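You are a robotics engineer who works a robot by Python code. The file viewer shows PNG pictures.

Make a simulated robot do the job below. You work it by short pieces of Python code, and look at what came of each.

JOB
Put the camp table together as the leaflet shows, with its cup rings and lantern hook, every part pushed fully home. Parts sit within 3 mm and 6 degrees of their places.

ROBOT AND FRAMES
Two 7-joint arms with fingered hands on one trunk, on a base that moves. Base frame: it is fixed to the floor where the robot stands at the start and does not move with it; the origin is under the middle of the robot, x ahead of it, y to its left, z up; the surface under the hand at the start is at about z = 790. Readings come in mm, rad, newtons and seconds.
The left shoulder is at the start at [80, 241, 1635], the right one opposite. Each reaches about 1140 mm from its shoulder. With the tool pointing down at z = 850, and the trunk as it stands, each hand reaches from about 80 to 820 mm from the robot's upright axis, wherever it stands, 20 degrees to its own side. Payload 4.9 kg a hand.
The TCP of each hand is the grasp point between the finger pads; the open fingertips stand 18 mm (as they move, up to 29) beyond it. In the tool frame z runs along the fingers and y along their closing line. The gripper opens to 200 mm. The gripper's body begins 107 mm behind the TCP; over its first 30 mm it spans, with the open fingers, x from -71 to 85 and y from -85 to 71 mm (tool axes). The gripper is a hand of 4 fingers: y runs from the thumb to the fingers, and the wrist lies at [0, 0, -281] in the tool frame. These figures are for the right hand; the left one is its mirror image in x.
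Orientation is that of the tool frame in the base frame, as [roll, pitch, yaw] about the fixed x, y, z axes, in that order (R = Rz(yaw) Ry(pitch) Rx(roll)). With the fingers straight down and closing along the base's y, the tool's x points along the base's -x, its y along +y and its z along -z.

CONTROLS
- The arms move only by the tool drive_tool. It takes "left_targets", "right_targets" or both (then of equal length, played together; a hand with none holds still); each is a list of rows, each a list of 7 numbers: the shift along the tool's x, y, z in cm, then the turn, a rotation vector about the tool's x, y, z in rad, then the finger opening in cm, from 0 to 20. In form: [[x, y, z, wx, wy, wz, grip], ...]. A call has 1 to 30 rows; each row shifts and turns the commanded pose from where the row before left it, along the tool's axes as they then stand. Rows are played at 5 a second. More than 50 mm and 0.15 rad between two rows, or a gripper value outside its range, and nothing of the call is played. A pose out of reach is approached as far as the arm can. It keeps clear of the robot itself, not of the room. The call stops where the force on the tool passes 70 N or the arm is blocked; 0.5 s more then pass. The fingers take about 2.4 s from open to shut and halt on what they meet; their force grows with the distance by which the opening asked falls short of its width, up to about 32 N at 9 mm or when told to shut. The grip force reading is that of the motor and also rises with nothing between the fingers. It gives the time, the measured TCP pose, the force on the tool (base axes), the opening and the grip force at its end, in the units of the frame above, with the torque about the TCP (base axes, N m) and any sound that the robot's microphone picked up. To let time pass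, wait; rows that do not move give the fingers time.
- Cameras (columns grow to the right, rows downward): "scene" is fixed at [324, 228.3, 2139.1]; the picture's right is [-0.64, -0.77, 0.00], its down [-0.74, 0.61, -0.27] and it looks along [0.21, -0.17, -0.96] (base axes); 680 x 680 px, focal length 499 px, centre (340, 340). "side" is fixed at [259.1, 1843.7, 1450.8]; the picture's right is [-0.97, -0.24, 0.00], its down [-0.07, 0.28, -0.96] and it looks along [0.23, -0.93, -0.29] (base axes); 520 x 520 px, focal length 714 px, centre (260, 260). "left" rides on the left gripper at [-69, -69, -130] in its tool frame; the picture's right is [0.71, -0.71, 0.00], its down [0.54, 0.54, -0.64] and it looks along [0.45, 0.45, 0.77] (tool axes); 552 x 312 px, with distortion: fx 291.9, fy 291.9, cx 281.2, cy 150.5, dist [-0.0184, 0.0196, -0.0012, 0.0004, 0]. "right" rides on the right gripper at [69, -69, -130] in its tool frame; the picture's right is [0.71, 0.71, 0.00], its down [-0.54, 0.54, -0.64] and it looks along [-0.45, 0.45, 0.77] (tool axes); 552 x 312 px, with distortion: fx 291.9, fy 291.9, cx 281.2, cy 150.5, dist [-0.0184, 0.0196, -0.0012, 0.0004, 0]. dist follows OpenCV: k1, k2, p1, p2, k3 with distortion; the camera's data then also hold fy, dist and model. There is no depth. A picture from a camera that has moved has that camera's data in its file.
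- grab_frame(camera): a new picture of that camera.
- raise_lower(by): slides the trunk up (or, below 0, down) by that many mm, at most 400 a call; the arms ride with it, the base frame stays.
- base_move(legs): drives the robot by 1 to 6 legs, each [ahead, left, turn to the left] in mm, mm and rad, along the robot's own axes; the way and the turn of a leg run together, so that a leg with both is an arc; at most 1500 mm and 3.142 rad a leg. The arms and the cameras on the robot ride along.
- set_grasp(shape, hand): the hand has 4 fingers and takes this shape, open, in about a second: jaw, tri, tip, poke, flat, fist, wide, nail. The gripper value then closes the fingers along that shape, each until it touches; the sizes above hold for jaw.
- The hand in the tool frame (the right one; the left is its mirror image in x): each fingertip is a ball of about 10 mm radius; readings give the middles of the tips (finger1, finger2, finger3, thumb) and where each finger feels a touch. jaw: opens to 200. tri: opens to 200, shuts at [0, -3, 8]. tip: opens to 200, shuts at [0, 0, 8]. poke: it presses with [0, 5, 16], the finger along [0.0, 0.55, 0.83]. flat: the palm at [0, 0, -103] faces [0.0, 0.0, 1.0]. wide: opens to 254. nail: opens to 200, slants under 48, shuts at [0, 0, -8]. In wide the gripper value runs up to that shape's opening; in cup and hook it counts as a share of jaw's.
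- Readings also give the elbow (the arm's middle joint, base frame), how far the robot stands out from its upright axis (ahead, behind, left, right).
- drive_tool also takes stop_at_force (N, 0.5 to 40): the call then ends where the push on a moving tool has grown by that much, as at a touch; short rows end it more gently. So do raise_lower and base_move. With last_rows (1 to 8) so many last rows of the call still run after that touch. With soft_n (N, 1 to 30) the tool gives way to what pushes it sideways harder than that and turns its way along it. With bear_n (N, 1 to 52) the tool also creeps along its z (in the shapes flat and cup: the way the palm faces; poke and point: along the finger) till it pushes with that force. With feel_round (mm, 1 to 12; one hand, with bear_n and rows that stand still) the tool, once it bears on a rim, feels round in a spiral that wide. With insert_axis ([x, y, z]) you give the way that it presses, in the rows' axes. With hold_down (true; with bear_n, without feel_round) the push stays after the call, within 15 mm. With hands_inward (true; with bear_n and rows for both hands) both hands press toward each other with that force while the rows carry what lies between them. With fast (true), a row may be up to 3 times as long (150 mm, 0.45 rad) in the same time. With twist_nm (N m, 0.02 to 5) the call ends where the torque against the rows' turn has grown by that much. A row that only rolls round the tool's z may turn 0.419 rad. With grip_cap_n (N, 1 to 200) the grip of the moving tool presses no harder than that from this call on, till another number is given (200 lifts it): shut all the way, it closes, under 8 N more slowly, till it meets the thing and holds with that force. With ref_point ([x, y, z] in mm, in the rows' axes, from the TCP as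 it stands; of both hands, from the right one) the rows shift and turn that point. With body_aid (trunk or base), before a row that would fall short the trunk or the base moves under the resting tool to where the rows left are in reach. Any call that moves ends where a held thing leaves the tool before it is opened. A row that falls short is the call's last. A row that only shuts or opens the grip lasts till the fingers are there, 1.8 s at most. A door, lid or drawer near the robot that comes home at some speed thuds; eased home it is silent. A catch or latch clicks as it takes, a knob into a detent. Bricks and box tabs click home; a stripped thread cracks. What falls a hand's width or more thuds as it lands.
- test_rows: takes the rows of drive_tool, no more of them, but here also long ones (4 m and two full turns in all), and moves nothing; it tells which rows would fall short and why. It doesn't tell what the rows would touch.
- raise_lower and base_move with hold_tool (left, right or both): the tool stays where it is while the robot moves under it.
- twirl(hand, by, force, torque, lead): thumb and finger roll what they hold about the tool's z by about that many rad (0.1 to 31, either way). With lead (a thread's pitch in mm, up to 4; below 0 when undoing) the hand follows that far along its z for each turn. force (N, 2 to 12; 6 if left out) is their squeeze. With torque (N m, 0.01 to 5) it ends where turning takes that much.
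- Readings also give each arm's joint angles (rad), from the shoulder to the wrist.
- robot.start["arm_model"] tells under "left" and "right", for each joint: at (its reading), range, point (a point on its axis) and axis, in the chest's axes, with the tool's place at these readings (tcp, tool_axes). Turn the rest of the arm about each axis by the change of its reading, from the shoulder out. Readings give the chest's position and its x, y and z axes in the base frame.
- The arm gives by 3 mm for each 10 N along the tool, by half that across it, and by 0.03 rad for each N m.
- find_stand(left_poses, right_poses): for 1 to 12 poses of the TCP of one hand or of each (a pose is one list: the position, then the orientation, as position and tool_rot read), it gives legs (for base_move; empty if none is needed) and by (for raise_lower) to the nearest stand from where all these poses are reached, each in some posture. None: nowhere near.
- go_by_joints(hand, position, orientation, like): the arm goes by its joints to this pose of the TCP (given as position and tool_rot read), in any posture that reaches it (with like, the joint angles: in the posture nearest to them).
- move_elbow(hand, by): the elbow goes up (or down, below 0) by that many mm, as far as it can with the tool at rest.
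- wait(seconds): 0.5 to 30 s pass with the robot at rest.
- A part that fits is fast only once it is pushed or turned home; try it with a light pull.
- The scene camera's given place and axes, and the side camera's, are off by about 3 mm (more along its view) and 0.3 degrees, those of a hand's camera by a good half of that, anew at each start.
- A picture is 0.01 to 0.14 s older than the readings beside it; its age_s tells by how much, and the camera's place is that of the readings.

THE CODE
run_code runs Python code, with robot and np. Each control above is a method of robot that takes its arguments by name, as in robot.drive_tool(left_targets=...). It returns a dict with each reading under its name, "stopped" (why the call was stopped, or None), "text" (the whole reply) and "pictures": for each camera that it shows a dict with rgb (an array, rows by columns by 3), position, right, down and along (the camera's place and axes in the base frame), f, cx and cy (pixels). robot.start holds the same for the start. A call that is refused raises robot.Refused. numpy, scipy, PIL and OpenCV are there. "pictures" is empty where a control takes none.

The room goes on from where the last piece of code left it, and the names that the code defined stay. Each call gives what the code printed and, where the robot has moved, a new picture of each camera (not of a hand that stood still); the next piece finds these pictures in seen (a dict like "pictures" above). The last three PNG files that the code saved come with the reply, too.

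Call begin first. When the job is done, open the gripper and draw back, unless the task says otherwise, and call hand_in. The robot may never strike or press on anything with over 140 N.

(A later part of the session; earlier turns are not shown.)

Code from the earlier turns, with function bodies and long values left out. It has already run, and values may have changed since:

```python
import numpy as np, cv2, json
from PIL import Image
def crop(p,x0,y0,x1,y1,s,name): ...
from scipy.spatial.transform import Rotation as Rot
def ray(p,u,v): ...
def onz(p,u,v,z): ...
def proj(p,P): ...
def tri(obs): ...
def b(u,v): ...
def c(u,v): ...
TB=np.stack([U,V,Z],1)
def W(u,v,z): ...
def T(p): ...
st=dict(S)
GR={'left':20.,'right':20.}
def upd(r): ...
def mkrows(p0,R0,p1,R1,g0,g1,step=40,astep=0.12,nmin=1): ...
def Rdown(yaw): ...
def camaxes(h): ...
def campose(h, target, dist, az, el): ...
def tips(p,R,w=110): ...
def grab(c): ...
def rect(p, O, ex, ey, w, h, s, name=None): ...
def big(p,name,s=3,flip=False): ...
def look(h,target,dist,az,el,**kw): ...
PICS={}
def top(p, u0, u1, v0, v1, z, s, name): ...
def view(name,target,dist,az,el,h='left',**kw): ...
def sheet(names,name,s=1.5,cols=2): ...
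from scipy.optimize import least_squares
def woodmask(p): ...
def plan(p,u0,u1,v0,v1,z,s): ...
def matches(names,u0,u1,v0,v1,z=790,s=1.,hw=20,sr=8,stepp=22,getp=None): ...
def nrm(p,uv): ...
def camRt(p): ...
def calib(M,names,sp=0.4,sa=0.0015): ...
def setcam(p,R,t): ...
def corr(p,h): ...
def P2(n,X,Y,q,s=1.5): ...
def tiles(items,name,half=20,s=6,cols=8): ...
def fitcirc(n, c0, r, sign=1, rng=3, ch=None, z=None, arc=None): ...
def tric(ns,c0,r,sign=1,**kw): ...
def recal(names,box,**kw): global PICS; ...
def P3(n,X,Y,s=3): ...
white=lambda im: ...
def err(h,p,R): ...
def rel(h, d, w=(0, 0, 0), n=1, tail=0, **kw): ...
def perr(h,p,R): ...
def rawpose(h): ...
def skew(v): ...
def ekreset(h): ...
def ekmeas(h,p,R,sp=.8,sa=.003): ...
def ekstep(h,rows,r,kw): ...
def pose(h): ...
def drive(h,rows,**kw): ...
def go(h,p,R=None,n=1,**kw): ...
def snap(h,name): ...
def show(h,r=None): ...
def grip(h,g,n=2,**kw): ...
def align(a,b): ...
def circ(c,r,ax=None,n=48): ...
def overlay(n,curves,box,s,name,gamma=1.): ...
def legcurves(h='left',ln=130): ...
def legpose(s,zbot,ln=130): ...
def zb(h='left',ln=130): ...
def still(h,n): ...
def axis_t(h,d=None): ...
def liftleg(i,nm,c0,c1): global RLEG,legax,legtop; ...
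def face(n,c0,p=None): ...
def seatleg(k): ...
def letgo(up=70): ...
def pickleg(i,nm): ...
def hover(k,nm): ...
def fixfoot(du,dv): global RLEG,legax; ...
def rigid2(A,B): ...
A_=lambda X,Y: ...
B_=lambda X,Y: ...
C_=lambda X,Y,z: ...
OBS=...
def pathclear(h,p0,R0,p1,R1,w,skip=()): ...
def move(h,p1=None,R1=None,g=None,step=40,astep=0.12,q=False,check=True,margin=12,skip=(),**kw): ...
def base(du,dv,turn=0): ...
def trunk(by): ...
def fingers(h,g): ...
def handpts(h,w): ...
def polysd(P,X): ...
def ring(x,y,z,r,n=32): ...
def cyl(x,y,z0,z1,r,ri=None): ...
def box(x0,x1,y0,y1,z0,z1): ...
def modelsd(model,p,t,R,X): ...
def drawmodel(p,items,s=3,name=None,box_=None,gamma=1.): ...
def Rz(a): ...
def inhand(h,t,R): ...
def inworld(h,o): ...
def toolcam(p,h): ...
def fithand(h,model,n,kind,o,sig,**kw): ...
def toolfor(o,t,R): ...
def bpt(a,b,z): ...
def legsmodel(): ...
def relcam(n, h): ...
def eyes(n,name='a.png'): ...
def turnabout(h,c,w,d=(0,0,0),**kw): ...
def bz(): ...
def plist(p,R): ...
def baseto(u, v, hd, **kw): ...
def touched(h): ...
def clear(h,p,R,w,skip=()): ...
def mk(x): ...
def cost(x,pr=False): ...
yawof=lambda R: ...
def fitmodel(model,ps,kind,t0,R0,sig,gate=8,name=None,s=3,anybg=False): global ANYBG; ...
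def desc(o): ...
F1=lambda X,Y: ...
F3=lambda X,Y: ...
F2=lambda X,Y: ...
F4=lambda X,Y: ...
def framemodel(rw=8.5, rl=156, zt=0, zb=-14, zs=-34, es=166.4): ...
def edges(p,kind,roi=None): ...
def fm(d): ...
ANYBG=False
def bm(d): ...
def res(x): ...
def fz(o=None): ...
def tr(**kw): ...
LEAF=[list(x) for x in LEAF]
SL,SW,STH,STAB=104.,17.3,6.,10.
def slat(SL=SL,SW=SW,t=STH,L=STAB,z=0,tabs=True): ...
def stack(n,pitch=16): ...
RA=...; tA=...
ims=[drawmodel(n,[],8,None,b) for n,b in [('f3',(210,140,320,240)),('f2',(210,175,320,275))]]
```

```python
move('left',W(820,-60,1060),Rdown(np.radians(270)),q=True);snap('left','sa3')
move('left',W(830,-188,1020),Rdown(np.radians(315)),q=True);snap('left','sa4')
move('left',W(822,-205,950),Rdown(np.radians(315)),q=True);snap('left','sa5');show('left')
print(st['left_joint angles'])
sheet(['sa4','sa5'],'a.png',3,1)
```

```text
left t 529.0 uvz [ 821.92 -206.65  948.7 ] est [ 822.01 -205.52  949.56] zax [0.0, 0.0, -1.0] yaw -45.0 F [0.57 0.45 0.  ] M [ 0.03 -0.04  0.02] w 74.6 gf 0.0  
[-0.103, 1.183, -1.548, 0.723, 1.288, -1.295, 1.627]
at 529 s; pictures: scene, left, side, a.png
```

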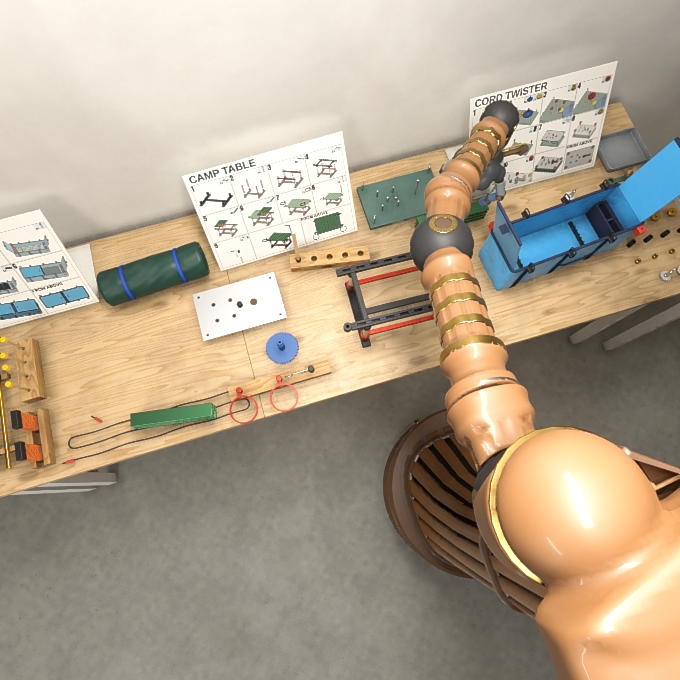

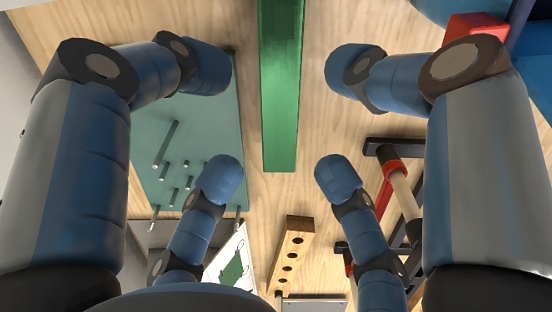

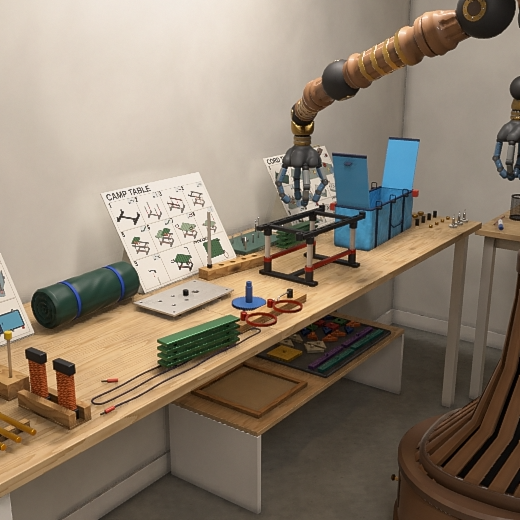

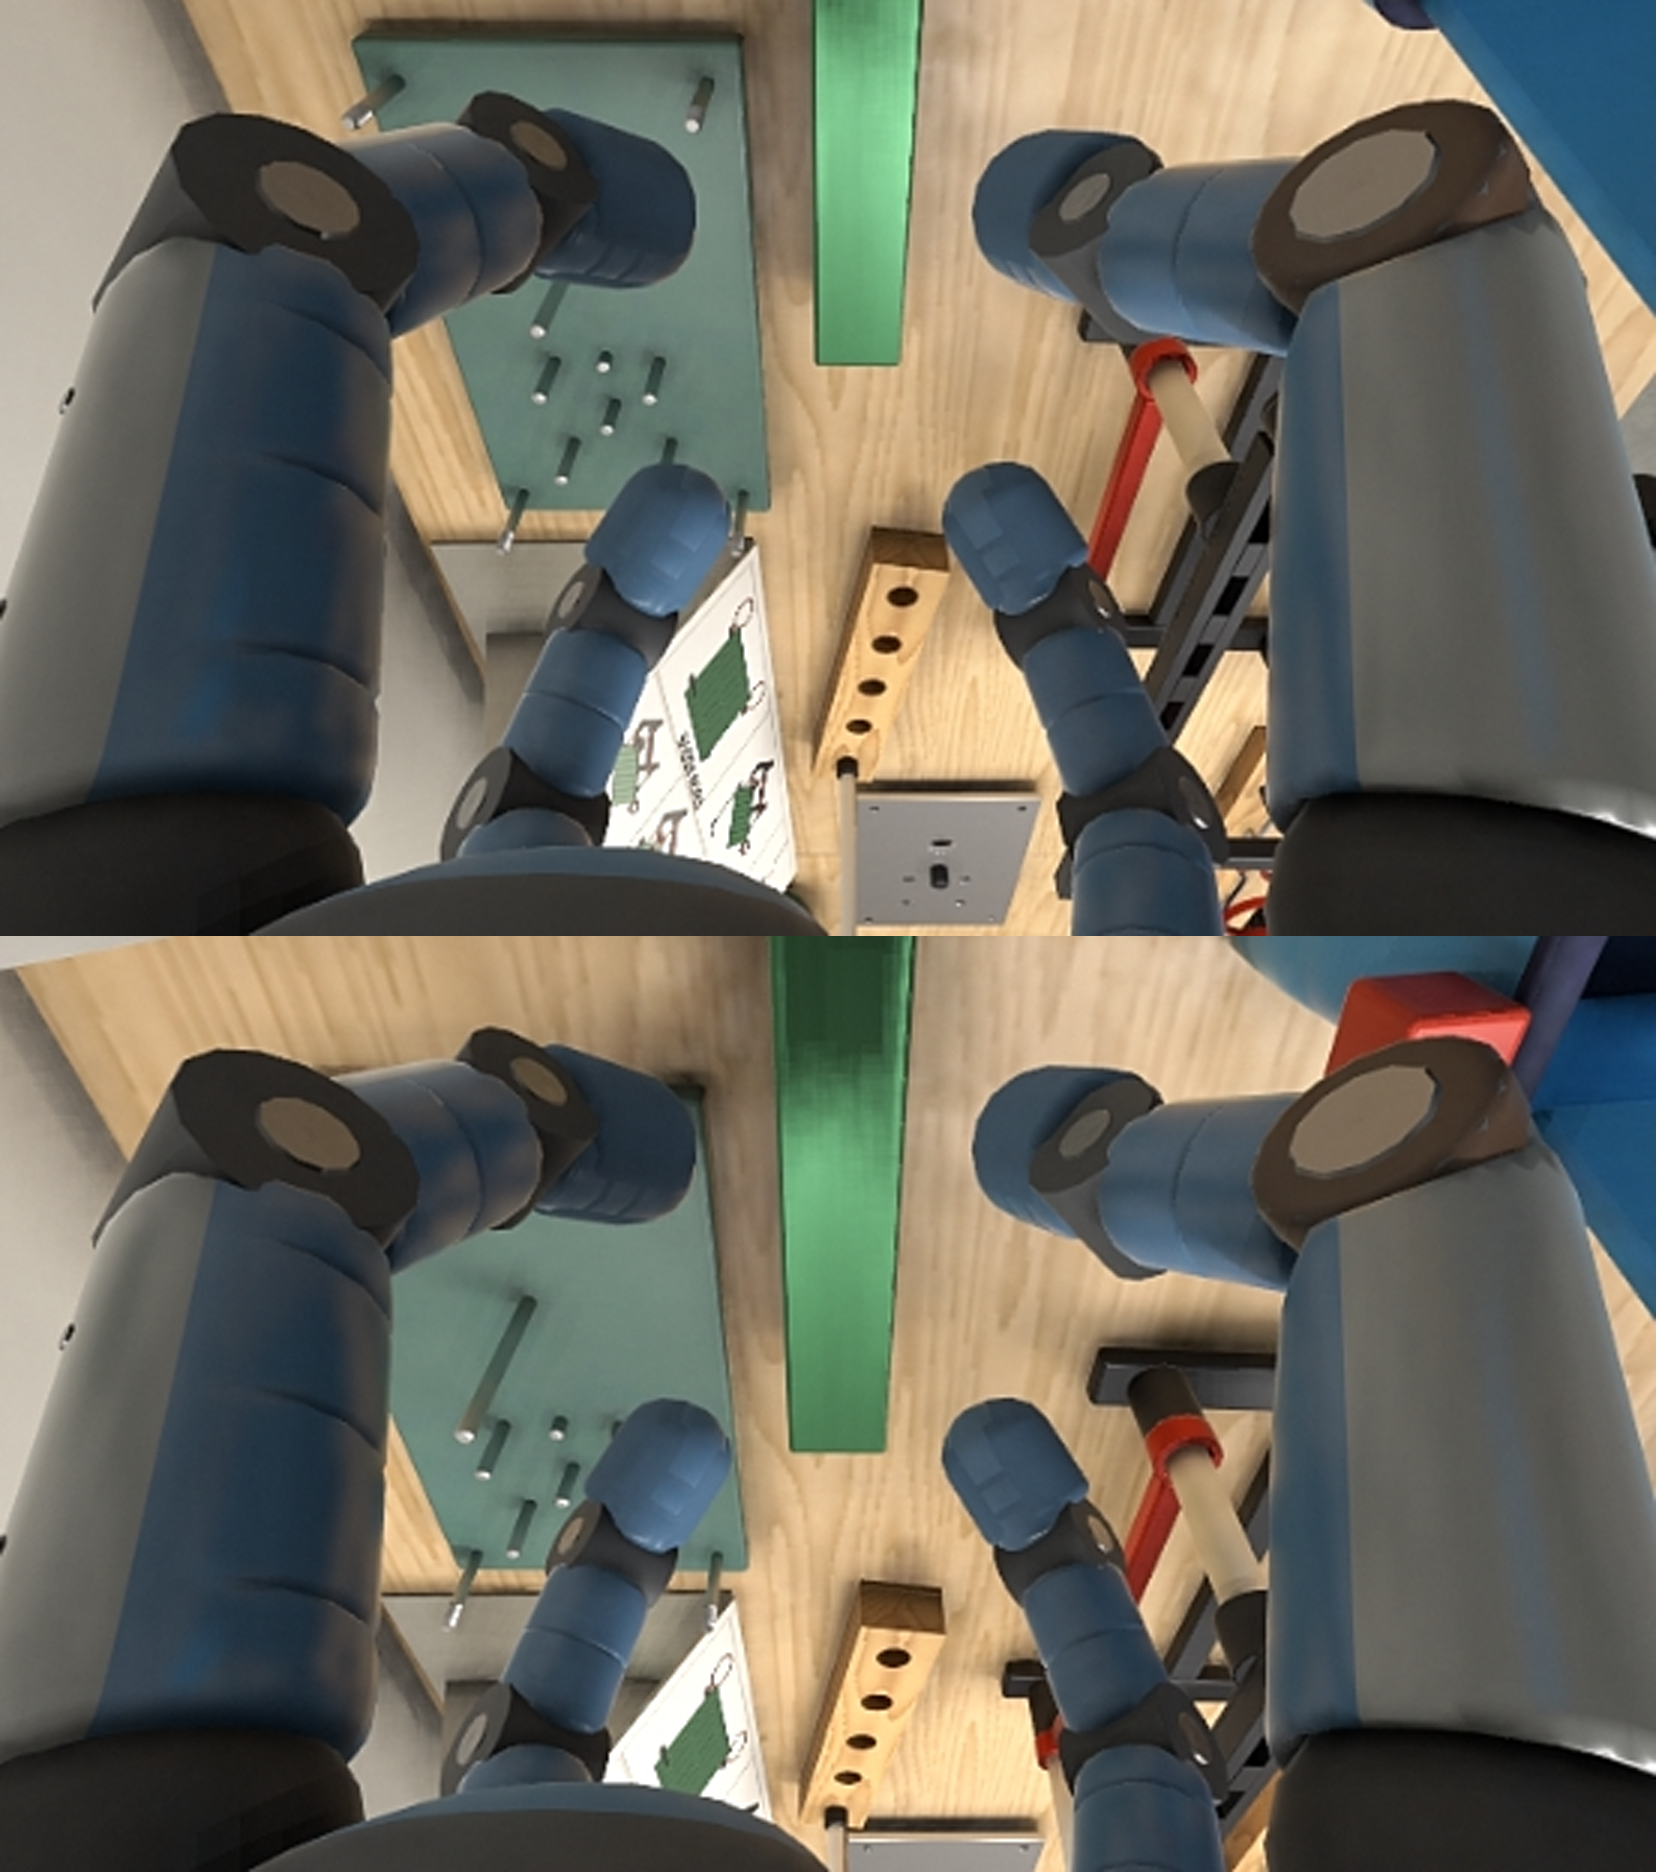

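```python
def fitdims(mk,d0,sd,ns,t0,R0,sig,kind='green',camsig=(.5,.0015)):
    global ANYBG;ANYBG=False
    ps=[PICS[n] for n in ns];E=[edges(p,kind) for p in ps];sig=np.array(sig,float);d0=np.array(d0,float);sd=np.array(sd,float);k=len(d0)
    x=np.zeros(6+k+6*len(ps))
    def f(x,i):
        t=t0+R0@(x[:3]*sig[:3]);R=R0@Rot.from_rotvec(x[3:6]*sig[3:]).as_matrix()
        if i is None: return t,R
        c=x[6+k+6*i:12+k+6*i];dR=Rot.from_rotvec(c[3:]*camsig[1]).as_matrix();o=ps[i]['position']
        return o+dR@(t-o)+c[:3]*camsig[0],dR@R
    for g_ in (4,2,1.5):
        m=mk(d0+x[6:6+k]*sd);XS=[]
        for i,(p,e) in enumerate(zip(ps,E)):
            d=modelsd(m,p,*f(x,i),e[:,:2]);d2=modelsd(m,p,*f(x,i),e[:,:2]+.5*e[:,2:]);XS.append(e[(abs(d)<g_)&((d2-d)>.4),:2])
        def res(x):
            m=mk(d0+x[6:6+k]*sd)
            return np.r_[np.concatenate([modelsd(m,p,*f(x,i),X) for i,(p,X) in enumerate(zip(ps,XS)) if len(X)])/1.,x]
        o=least_squares(res,x,loss='soft_l1',f_scale=.8,max_nfev=12);x=o.x
    n=sum(map(len,XS));print('n',n,'rms',np.sqrt(np.mean(o.fun[:n]**2)),'dims',d0+x[6:6+k]*sd,np.sqrt(np.diag(np.linalg.pinv(o.jac.T@o.jac)))[6:6+k]*sd)
    return (*f(x,None),d0+x[6:6+k]*sd)
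mk=lambda d:sum([slat(d[0],d[1],d[2],z=-i*d[3],tabs=False) for i in range(4)],[])
tA,RA,d=fitdims(mk,[103,17.2,7,16],[2,1,2,1],['sa0','sa1','sa2','f3','j55','t34','sa4','sa5'],W(820.2,-188.6,854.5),Rz(np.radians(89.5)),[2,2,2,.002,.002,.02])
print(T(tA),np.degrees(Rot.from_matrix(TB.T@RA).as_rotvec()))
fingers('left',0.4)
go('left',W(*T(tA)[:2],882),Rdown(np.radians(315)),margin=6)
rel('left',(0,0,-14),n=14,stop_at_force=1.5);show('left')
rel('left',(0,0,30));
```

```text
n 2666 rms 0.18531243059511218 dims [104.59  17.21   4.88  15.72] [0.26 0.05 0.63 0.22]
[ 820.7  -189.23  853.36] [-0.18 -0.19 89.44]
left t 534.3 uvz [ 819.57 -189.1   882.3 ] est [ 820.49 -189.19  882.06] zax [0.0, 0.0, -1.0] yaw -45.0 F [ 0.3 -0.2 -0.7] M [ 0.    0.02 -0.01] w 3.5 gf 0.1  
left t 536.9 uvz [ 822.35 -189.02  874.3 ] est [ 822.35 -189.02  874.3 ] zax [0.001, 0.001, -1.0] yaw -44.9 F [-0.45  0.03  0.2 ] M [-0.01 -0.01  0.  ] w 3.8 gf 0.1 STOP: stopped in row 11 (left hand): the force on the tool changed by as much as was asked; the commanded pose now lies on the row's line, as far along as the tool got
at 538 s; pictures: scene, left, side
```

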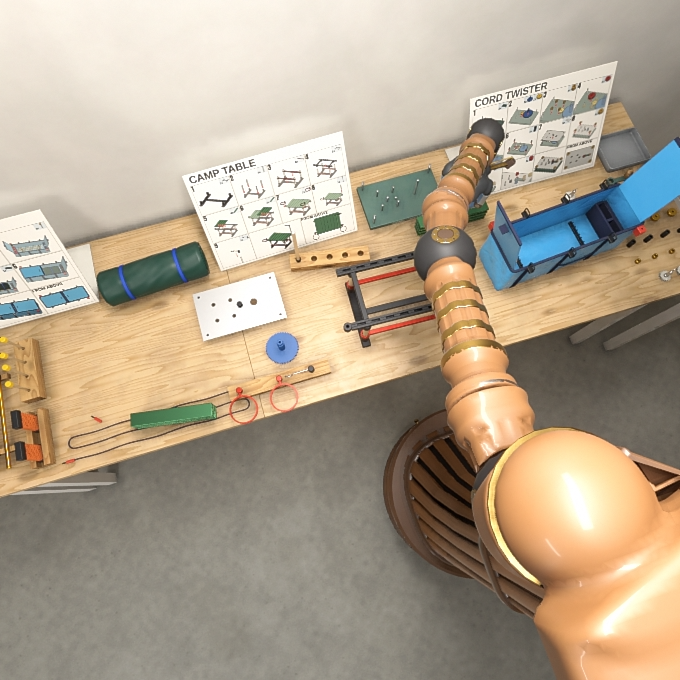

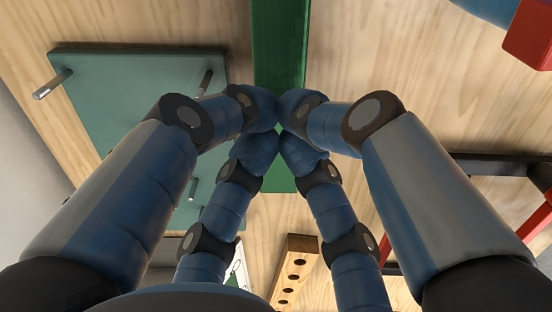

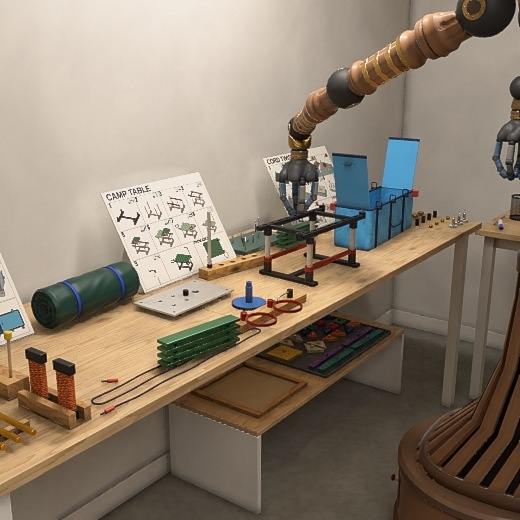

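```python
SL=105.;SLAT=slat(105,17.25,6,10)
def Rx(a): return Rot.from_rotvec([a,0,0]).as_matrix()
def gpose(phi,dz,dy,dx=0.):
    Rst=Rx(np.radians(phi))@TB.T@Rdown(np.radians(-135));p=np.array([dx,dy,dz])
    return (-Rst.T@p,Rst.T)
def sfit(ns,n,t,R,name=None,sig=(3,3,.3,.001,.001,.03),**kw):
    m=sum([slat(105,17.25,6,z=-i*16,tabs=False) for i in range(n)],[])
    t,R=fitmodel(m,ns,'green',t,R,sig,gate=6,name=name,**kw);print('slat',T(t),np.degrees(Rot.from_matrix(TB.T@R).as_euler('xyz')));return t,R
G=gpose(12,7.3,-2.3)
tA=W(820.7,-189.3,854);RA=Rz(np.radians(89.45))
fingers('left',7.2)
p,R=toolfor(G,tA,RA)
print(T(p),clear('left',p,R,72),clear('left',p-W(0,0,48),R,72))
go('left',p+W(0,0,30),R,margin=4)
snap('left','g0')
t1,R1=sfit([relcam('g0','left')],1,tA,RA,'a.png')
```

```text
[ 823.   -189.32  861.3 ] (14.5, 'post') (7.9, 'leaf1')
Traceback (most recent call last):
  File "code104", line 14, in <module>
    go('left',p+W(0,0,30),R,margin=4)
    ~~^^^^^^^^^^^^^^^^^^^^^^^^^^^^^^^
  File "code18", line 43, in go
    r=move(h,p,R,q=True,**kw)
  File "code37", line 34, in move
    if 'every row is in reach' not in t['text']: raise RuntimeError(t['text'])
                                                 ^^^^^^^^^^^^^^^^^^^^^^^^^^^^^
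RuntimeError: left hand would fall short: row 2 (row 2: the arm is stretched; short by 7.0 mm and 0.105 rad; the last pose is in reach with the trunk moved by -150.0 mm; with body_aid the robot looks for a place from which the rows are in reach)
left fingertips at the last pose, as now bent (base frame): [[701.0, -533.0, 877.0], [727.0, -474.0, 877.0], [668.0, -448.0, 890.0], [642.0, -508.0, 890.0]]
at 539 s; pictures: scene, left, side
```

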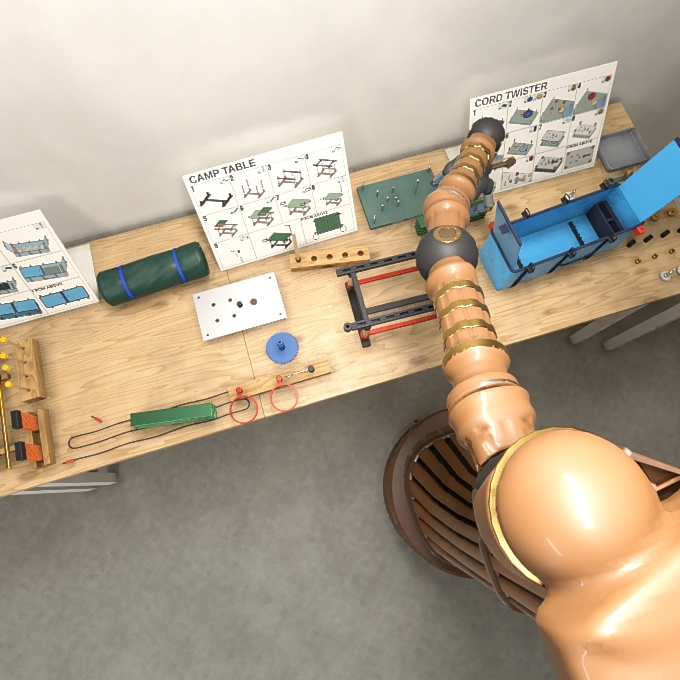

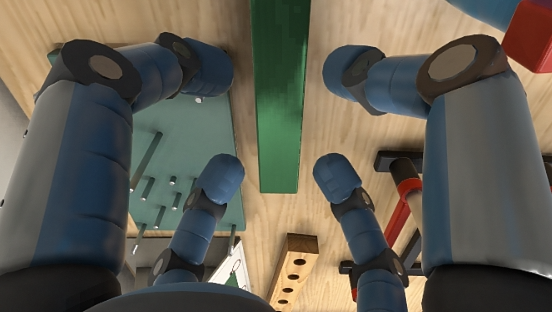

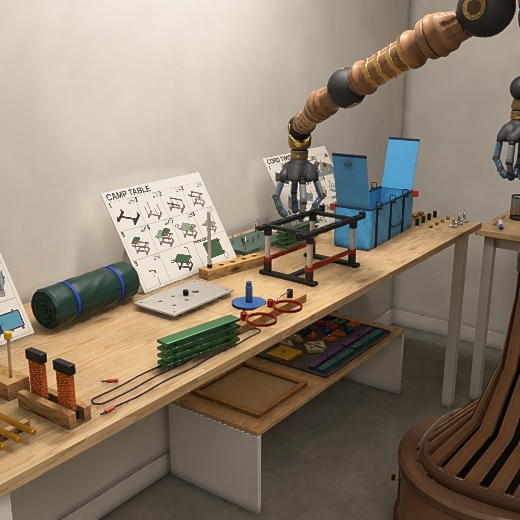

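```python
move('left',W(822,-150,1000),q=True)
move('left',W(780,20,1080),q=True)
baseto(115,-150,0.0)
show('left');show('right')
p,R=toolfor(G,tA,RA)
move('left',p+W(0,30,150),R,q=True)
go('left',p+W(0,0,35),R,margin=4)
snap('left','g0')
t1,R1=sfit([relcam('g0','left')],1,tA,RA,'a.png')
```

```text
base uv [ 117.35 -146.9 ] 0.05729577951308237 None
left t 545.0 uvz [ 864.75  -36.89 1078.  ] est [ 864.75  -36.89 1078.  ] zax [0.002, -0.001, -1.0] yaw -46.0 F [-0.04  0.09 -1.6 ] M [ 0.03 -0.04  0.  ] w 72.6 gf 0.2  
right t 545.0 uvz [ 315.54 -685.   1032.1 ] est [ 315.54 -685.   1032.1 ] zax [-0.003, 0.002, -1.0] yaw 0.1 F [-0.15  1.13  0.  ] M [-0.04  0.02 -0.01] w 30.5 gf 0.1  
left t 548.0 uvz [ 823.05 -190.68  896.5 ] est [ 823.   -189.32  896.3 ] zax [-0.208, 0.002, -0.978] yaw -44.9 F [0.74 0.31 0.7 ] M [-0.    0.06  0.01] w 72.7 gf 0.0  
fit n 420 rms 0.47 d [-2.89 -1.49  3.4 ] deg [-0.    0.01  0.09] sd [0.84 0.16 0.67 0.06 0.06 0.07]
slat [ 822.16 -192.2   857.4 ] [-0.    0.01 89.54]
at 548 s; pictures: scene, right, left, side, a.png
```

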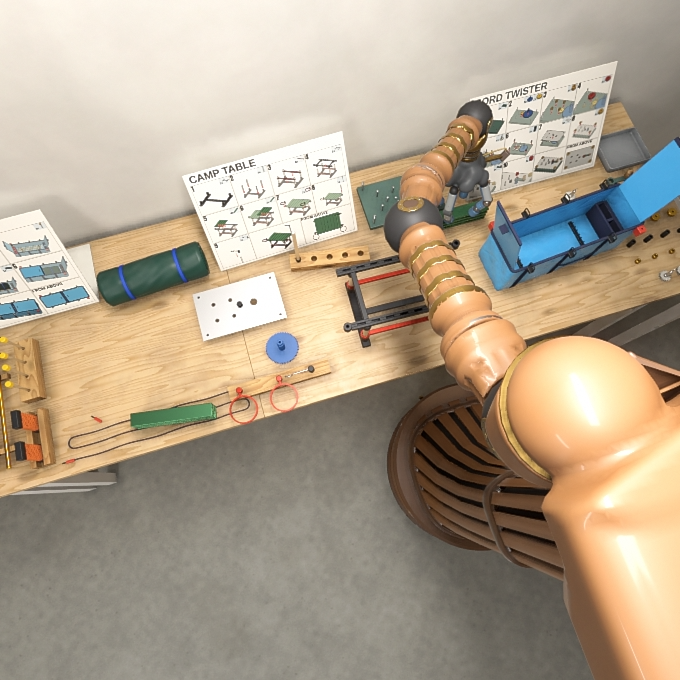

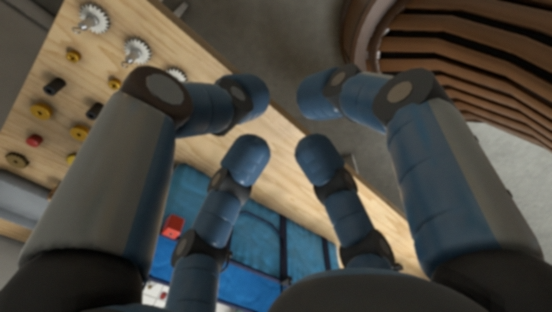

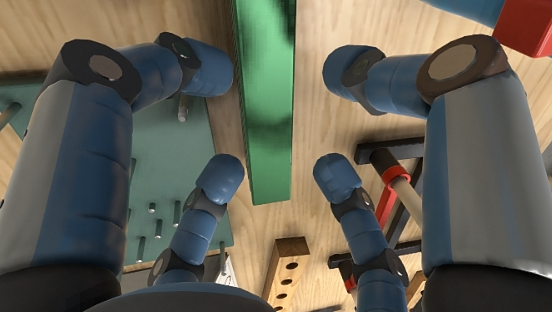

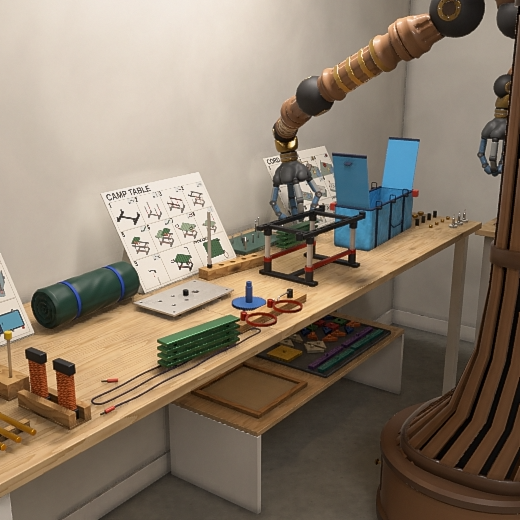

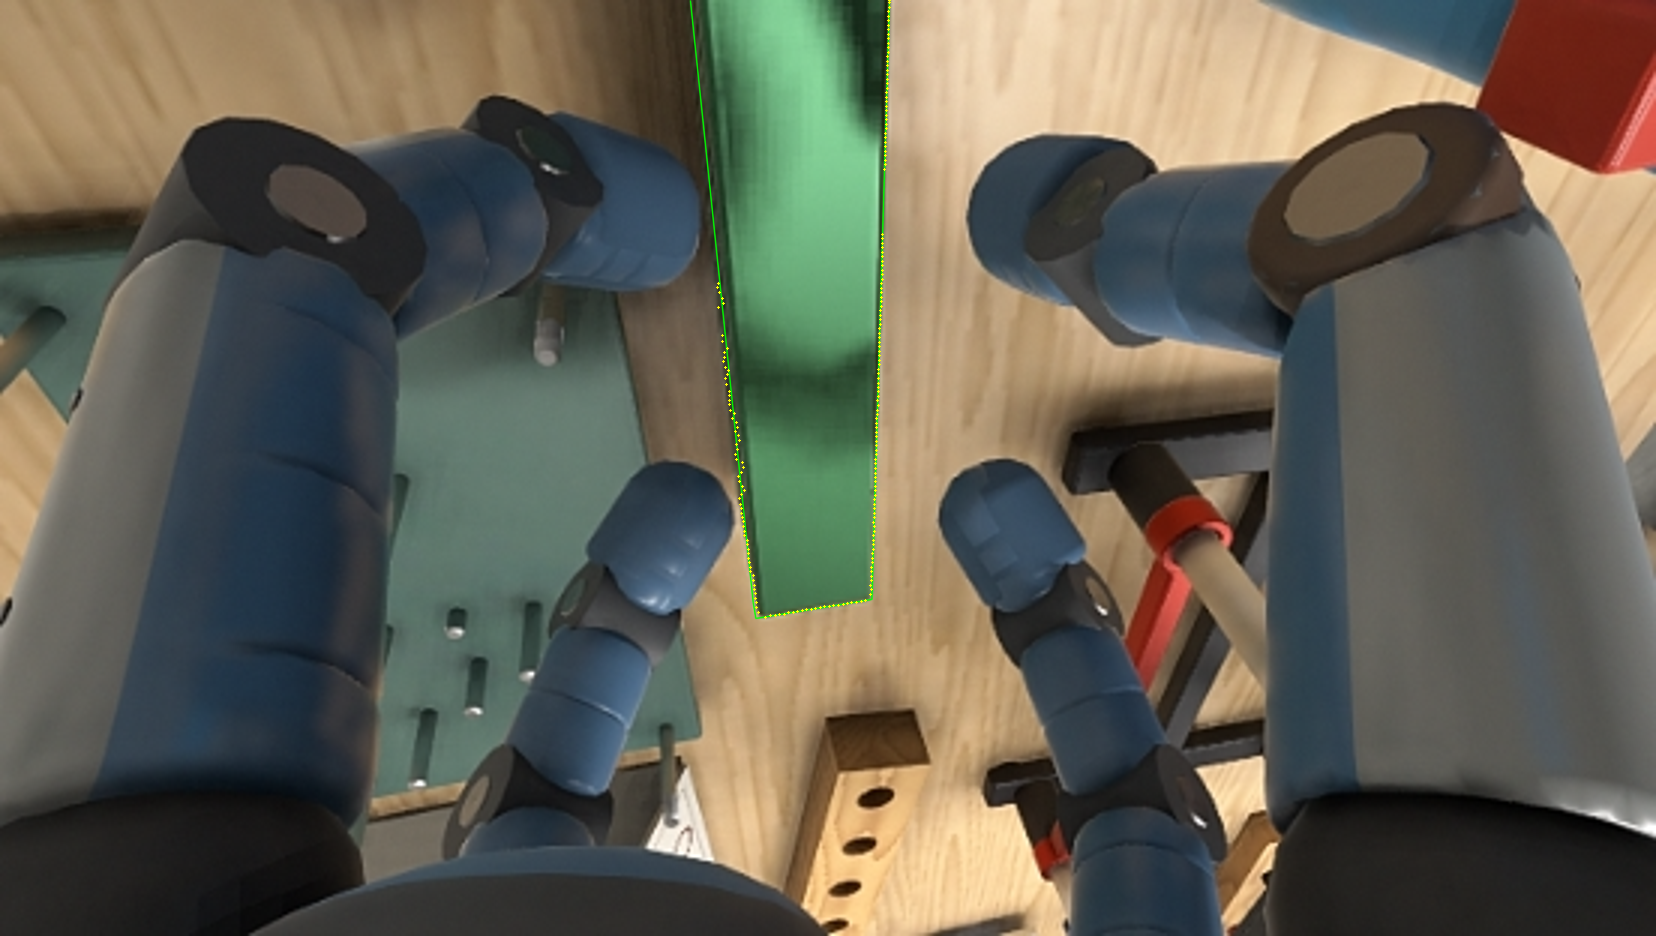

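```python
t1,R1=sfit([relcam('g0','left')],4,tA,RA,'a.png',sig=(3,3,.05,.001,.001,.03))
t1[2]=854
p,R=toolfor(G,t1,R1)
go('left',p+W(0,0,12),R,margin=4)
go('left',p,R,margin=4,stop_at_force=3)
snap('left','g1')
grip('left',0,4,grip_cap_n=10)
for i in range(3):
    if st['left_finger_force']>8.5: break
    grip('left',0,3)
snap('left','g2')
H1=inhand('left',t1,R1)
sheet(['g1','g2'],'b.png',3,1)
```

```text
fit n 404 rms 0.34 d [ 1.24 -0.57 -0.01] deg [0.59 0.01 0.12] sd [0.29 0.06 0.05 0.21 0.06 0.06]
slat [ 821.28 -188.06  853.99] [ 0.59  0.01 89.57]
left t 550.0 uvz [ 824.11 -188.29  874.8 ] est [ 823.78 -188.16  873.64] zax [-0.217, 0.001, -0.976] yaw -44.8 F [-0.29 -0.34 -0.8 ] M [-0.01  0.01  0.  ] w 72.7 gf 0.1  
left t 550.8 uvz [ 823.12 -186.97  861.9 ] est [ 823.53 -187.86  861.4 ] zax [-0.218, 0.002, -0.976] yaw -44.8 F [-0.31  0.74 -1.  ] M [-0.    0.01 -0.01] w 72.7 gf 0.1  
left t 553.0 uvz [ 822.66 -186.4   861.8 ] est [ 823.46 -187.76  861.42] zax [-0.218, 0.002, -0.976] yaw -44.8 F [0.68 0.72 3.2 ] M [ 0.02  0.03 -0.01] w 49.6 gf 10.7  
     > left_mean force: [0.04, -0.02, 1.34]
     > left_touch: [[-25.9, -3.7, 8.6], [2.6, 25.9, 7.5], [28.0, 3.4, 17.4], [-3.9, -29.6, 16.5]]
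     tips [[-30.7, 1.2, 5.8], [-1.1, 30.6, 5.7], [30.7, -2.3, 6.9], [0.1, -29.9, 5.4]]
at 553 s; pictures: scene, left, side, a.png, b.png
```

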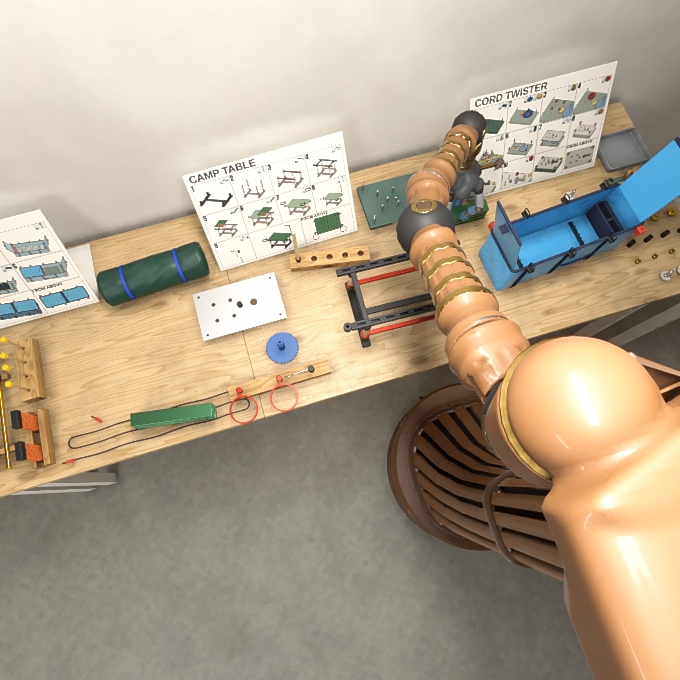

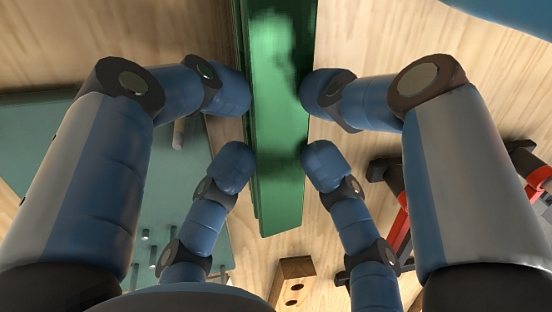

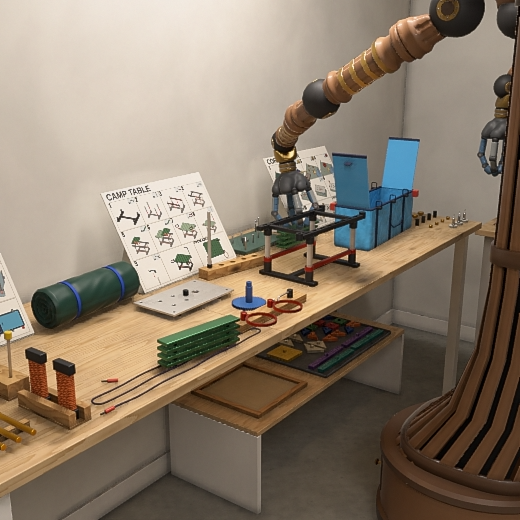

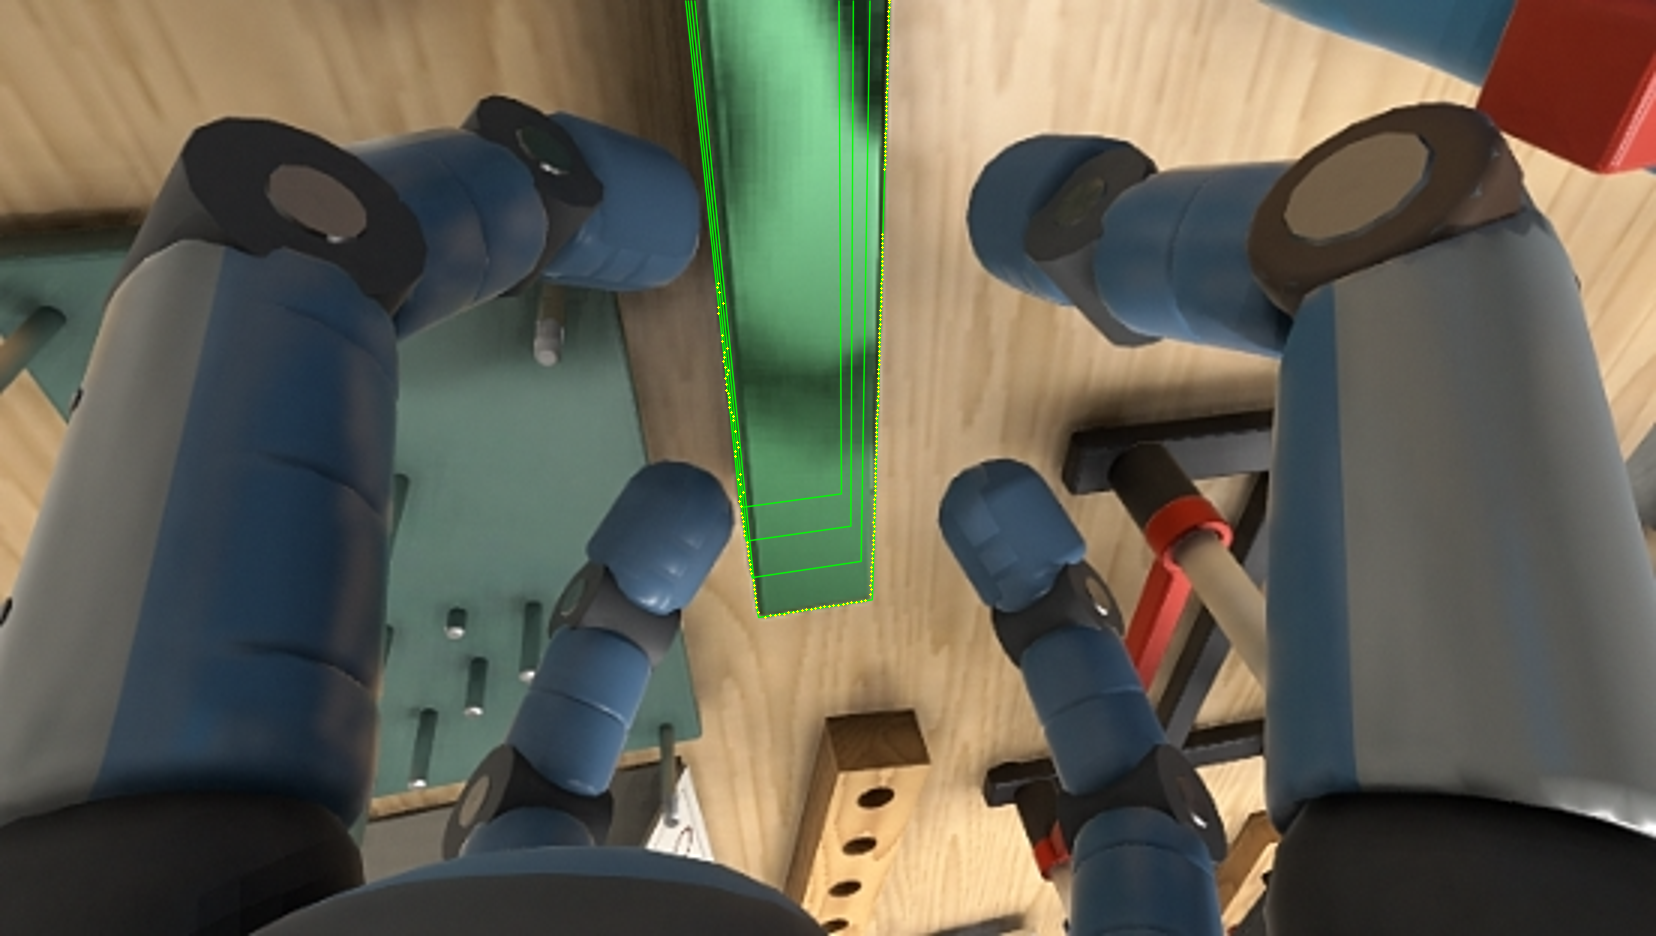

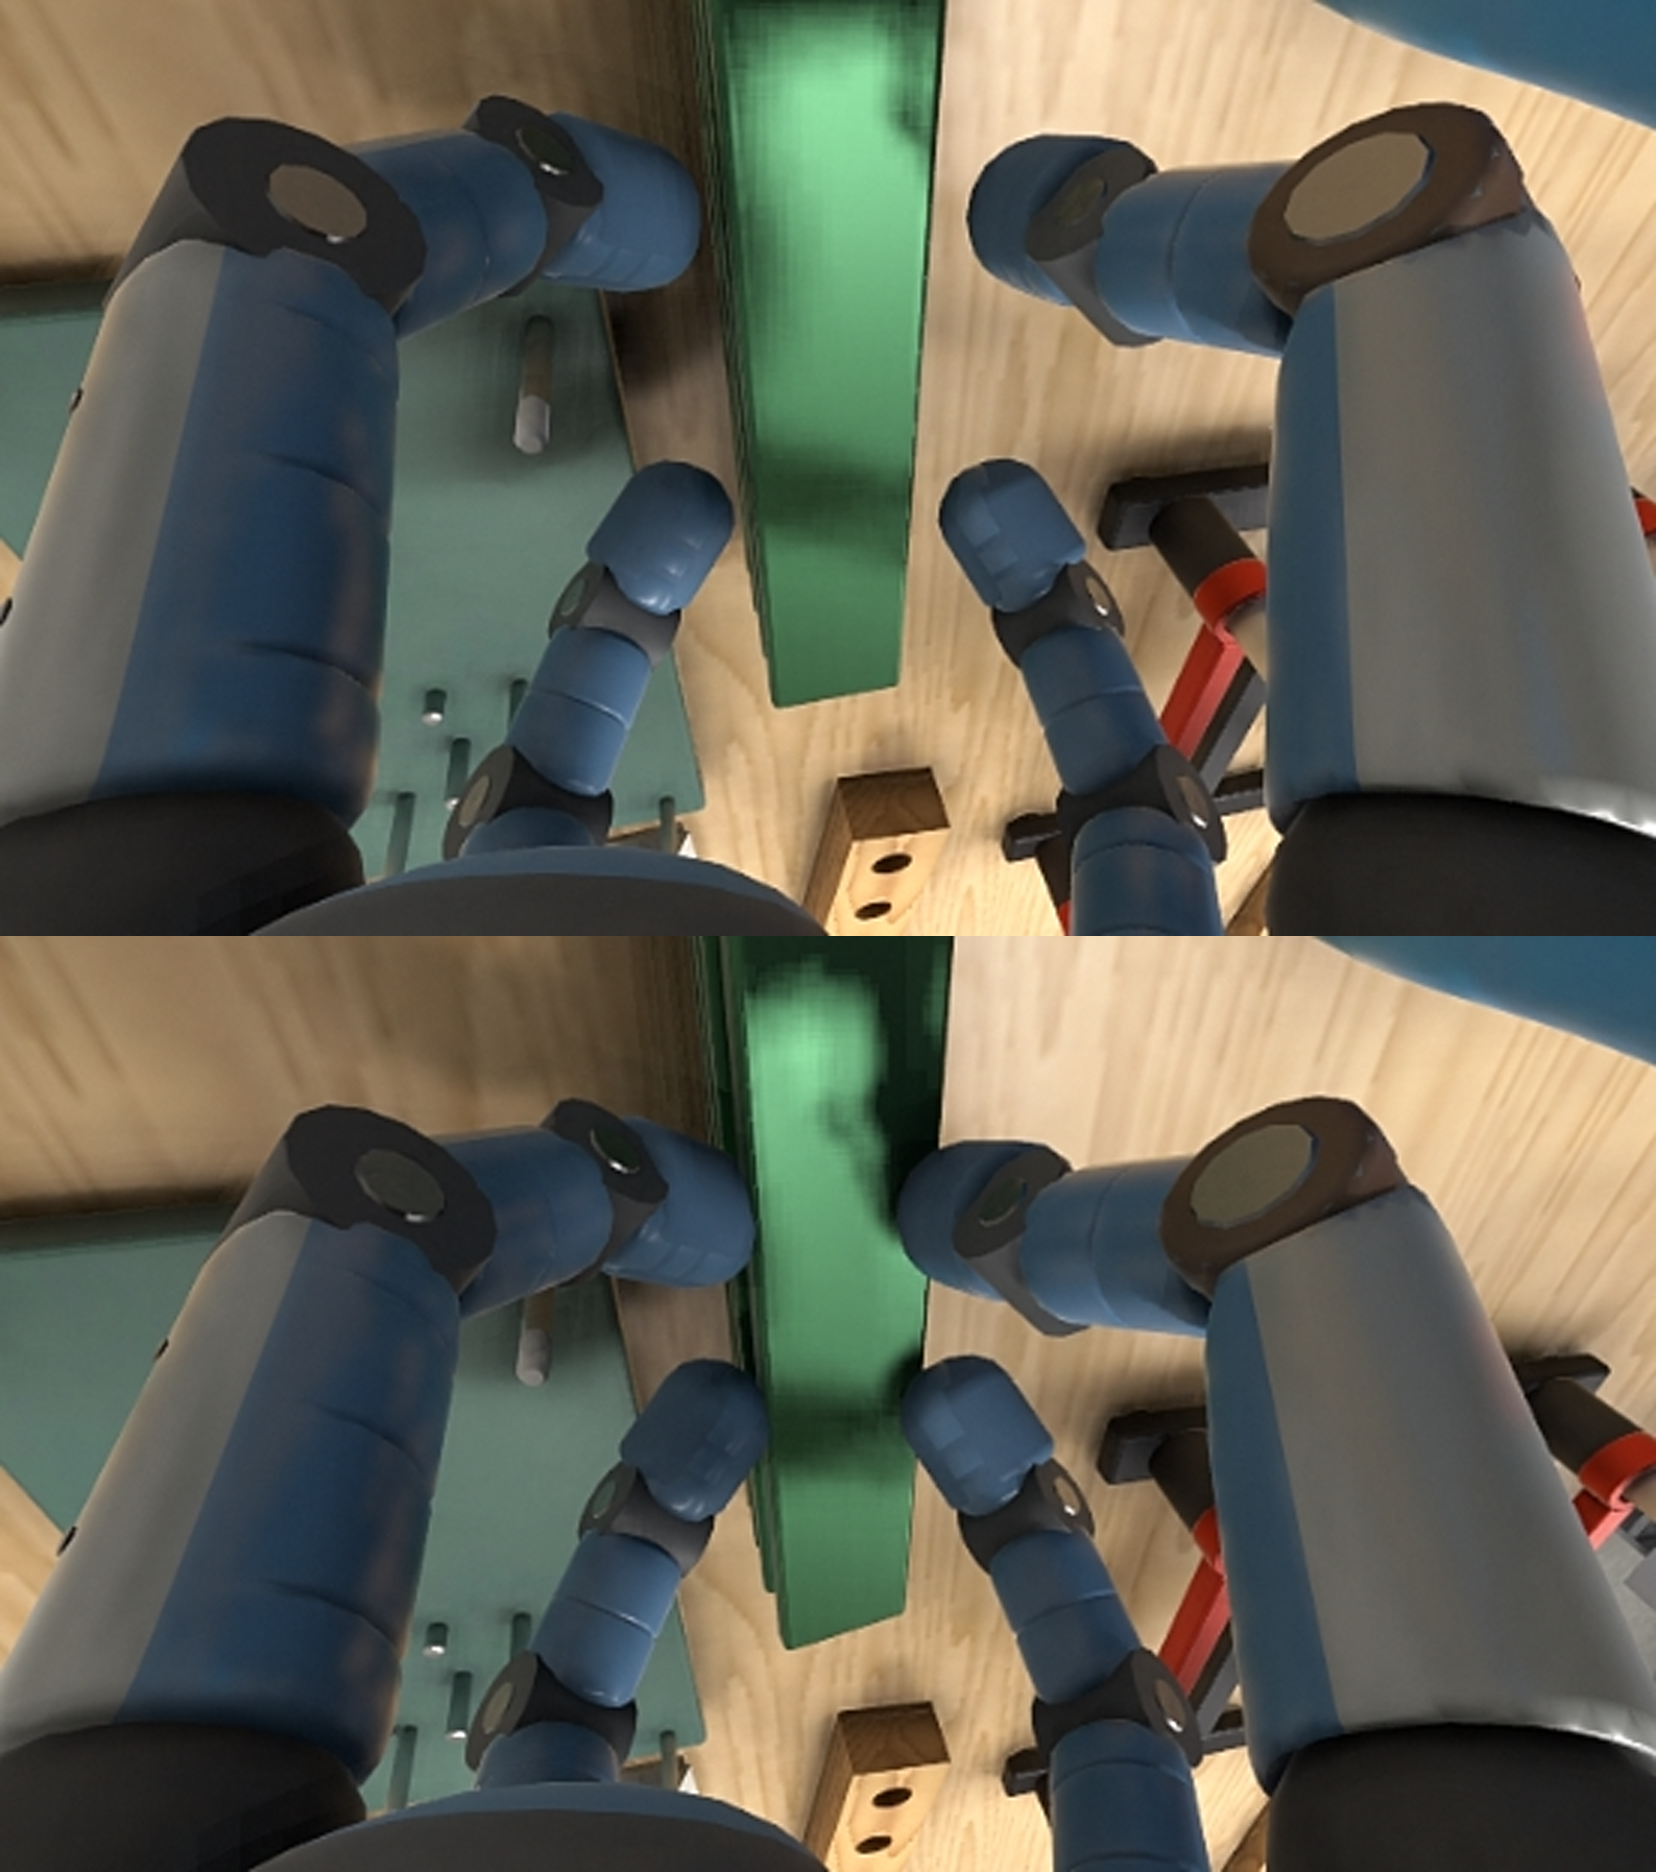

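```python
def corner_fit(n,pts,o,sig=(3,3,3,.3,.03,.03)):
    p=toolcam(PICS[n],'left');sig=np.array(sig)
    def f(x): return o[0]+o[1]@(x[:3]*sig[:3]),o[1]@Rot.from_rotvec(x[3:]*sig[3:]).as_matrix()
    def res(x):
        t,R=f(x);return np.r_[np.concatenate([(proj(p,(t+R@np.array(a))[None])[0]-((np.array(b)+.5)/3-.5))/.3 for a,b in pts]),x]
    s=least_squares(res,np.zeros(6));print(s.x[:3]*sig[:3],np.degrees(s.x[3:]*sig[3:]),s.fun[:-6]);return f(s.x)
print(H1[0],G[0])
o=corner_fit('g1',[((105,17.25,0),(899,686)),((105,-17.25,0),(777,708))],H1)
o=corner_fit('g2',[((105,17.25,0),(906,1610-936)),((105,-17.25,0),(790,1650-936))],H1)
drawmodel(toolcam(PICS['g2'],'left'),[(SLAT,*o)],5,'a.png',(180,0,380,260),.7)
GR['left']=7.2;drive('left',still('left',5));show('left');snap('left','g3');big(PICS['g3'],'b.png')
```

```text
[ 0.13 -0.59  7.72] [ 0.52 -0.52  7.62]
[ 3.04  0.85 -1.94] [-0.15  1.13 -0.19] [ 0.71 -0.19 -0.71  0.16]
[ 2.12  2.49 -2.  ] [-9.69  0.96  0.57] [ 0.56 -0.26 -0.6   0.25]
left t 555.1 uvz [ 822.49 -187.01  860.9 ] est [ 823.29 -187.63  861.34] zax [-0.218, 0.002, -0.976] yaw -44.8 F [-0.02 -0.98 -0.7 ] M [0.   0.   0.03] w 71.8 gf 0.1  
     > left_mean force: [0.22, -0.03, 0.87]
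at 555 s; pictures: scene, left, side, a.png, b.png
```

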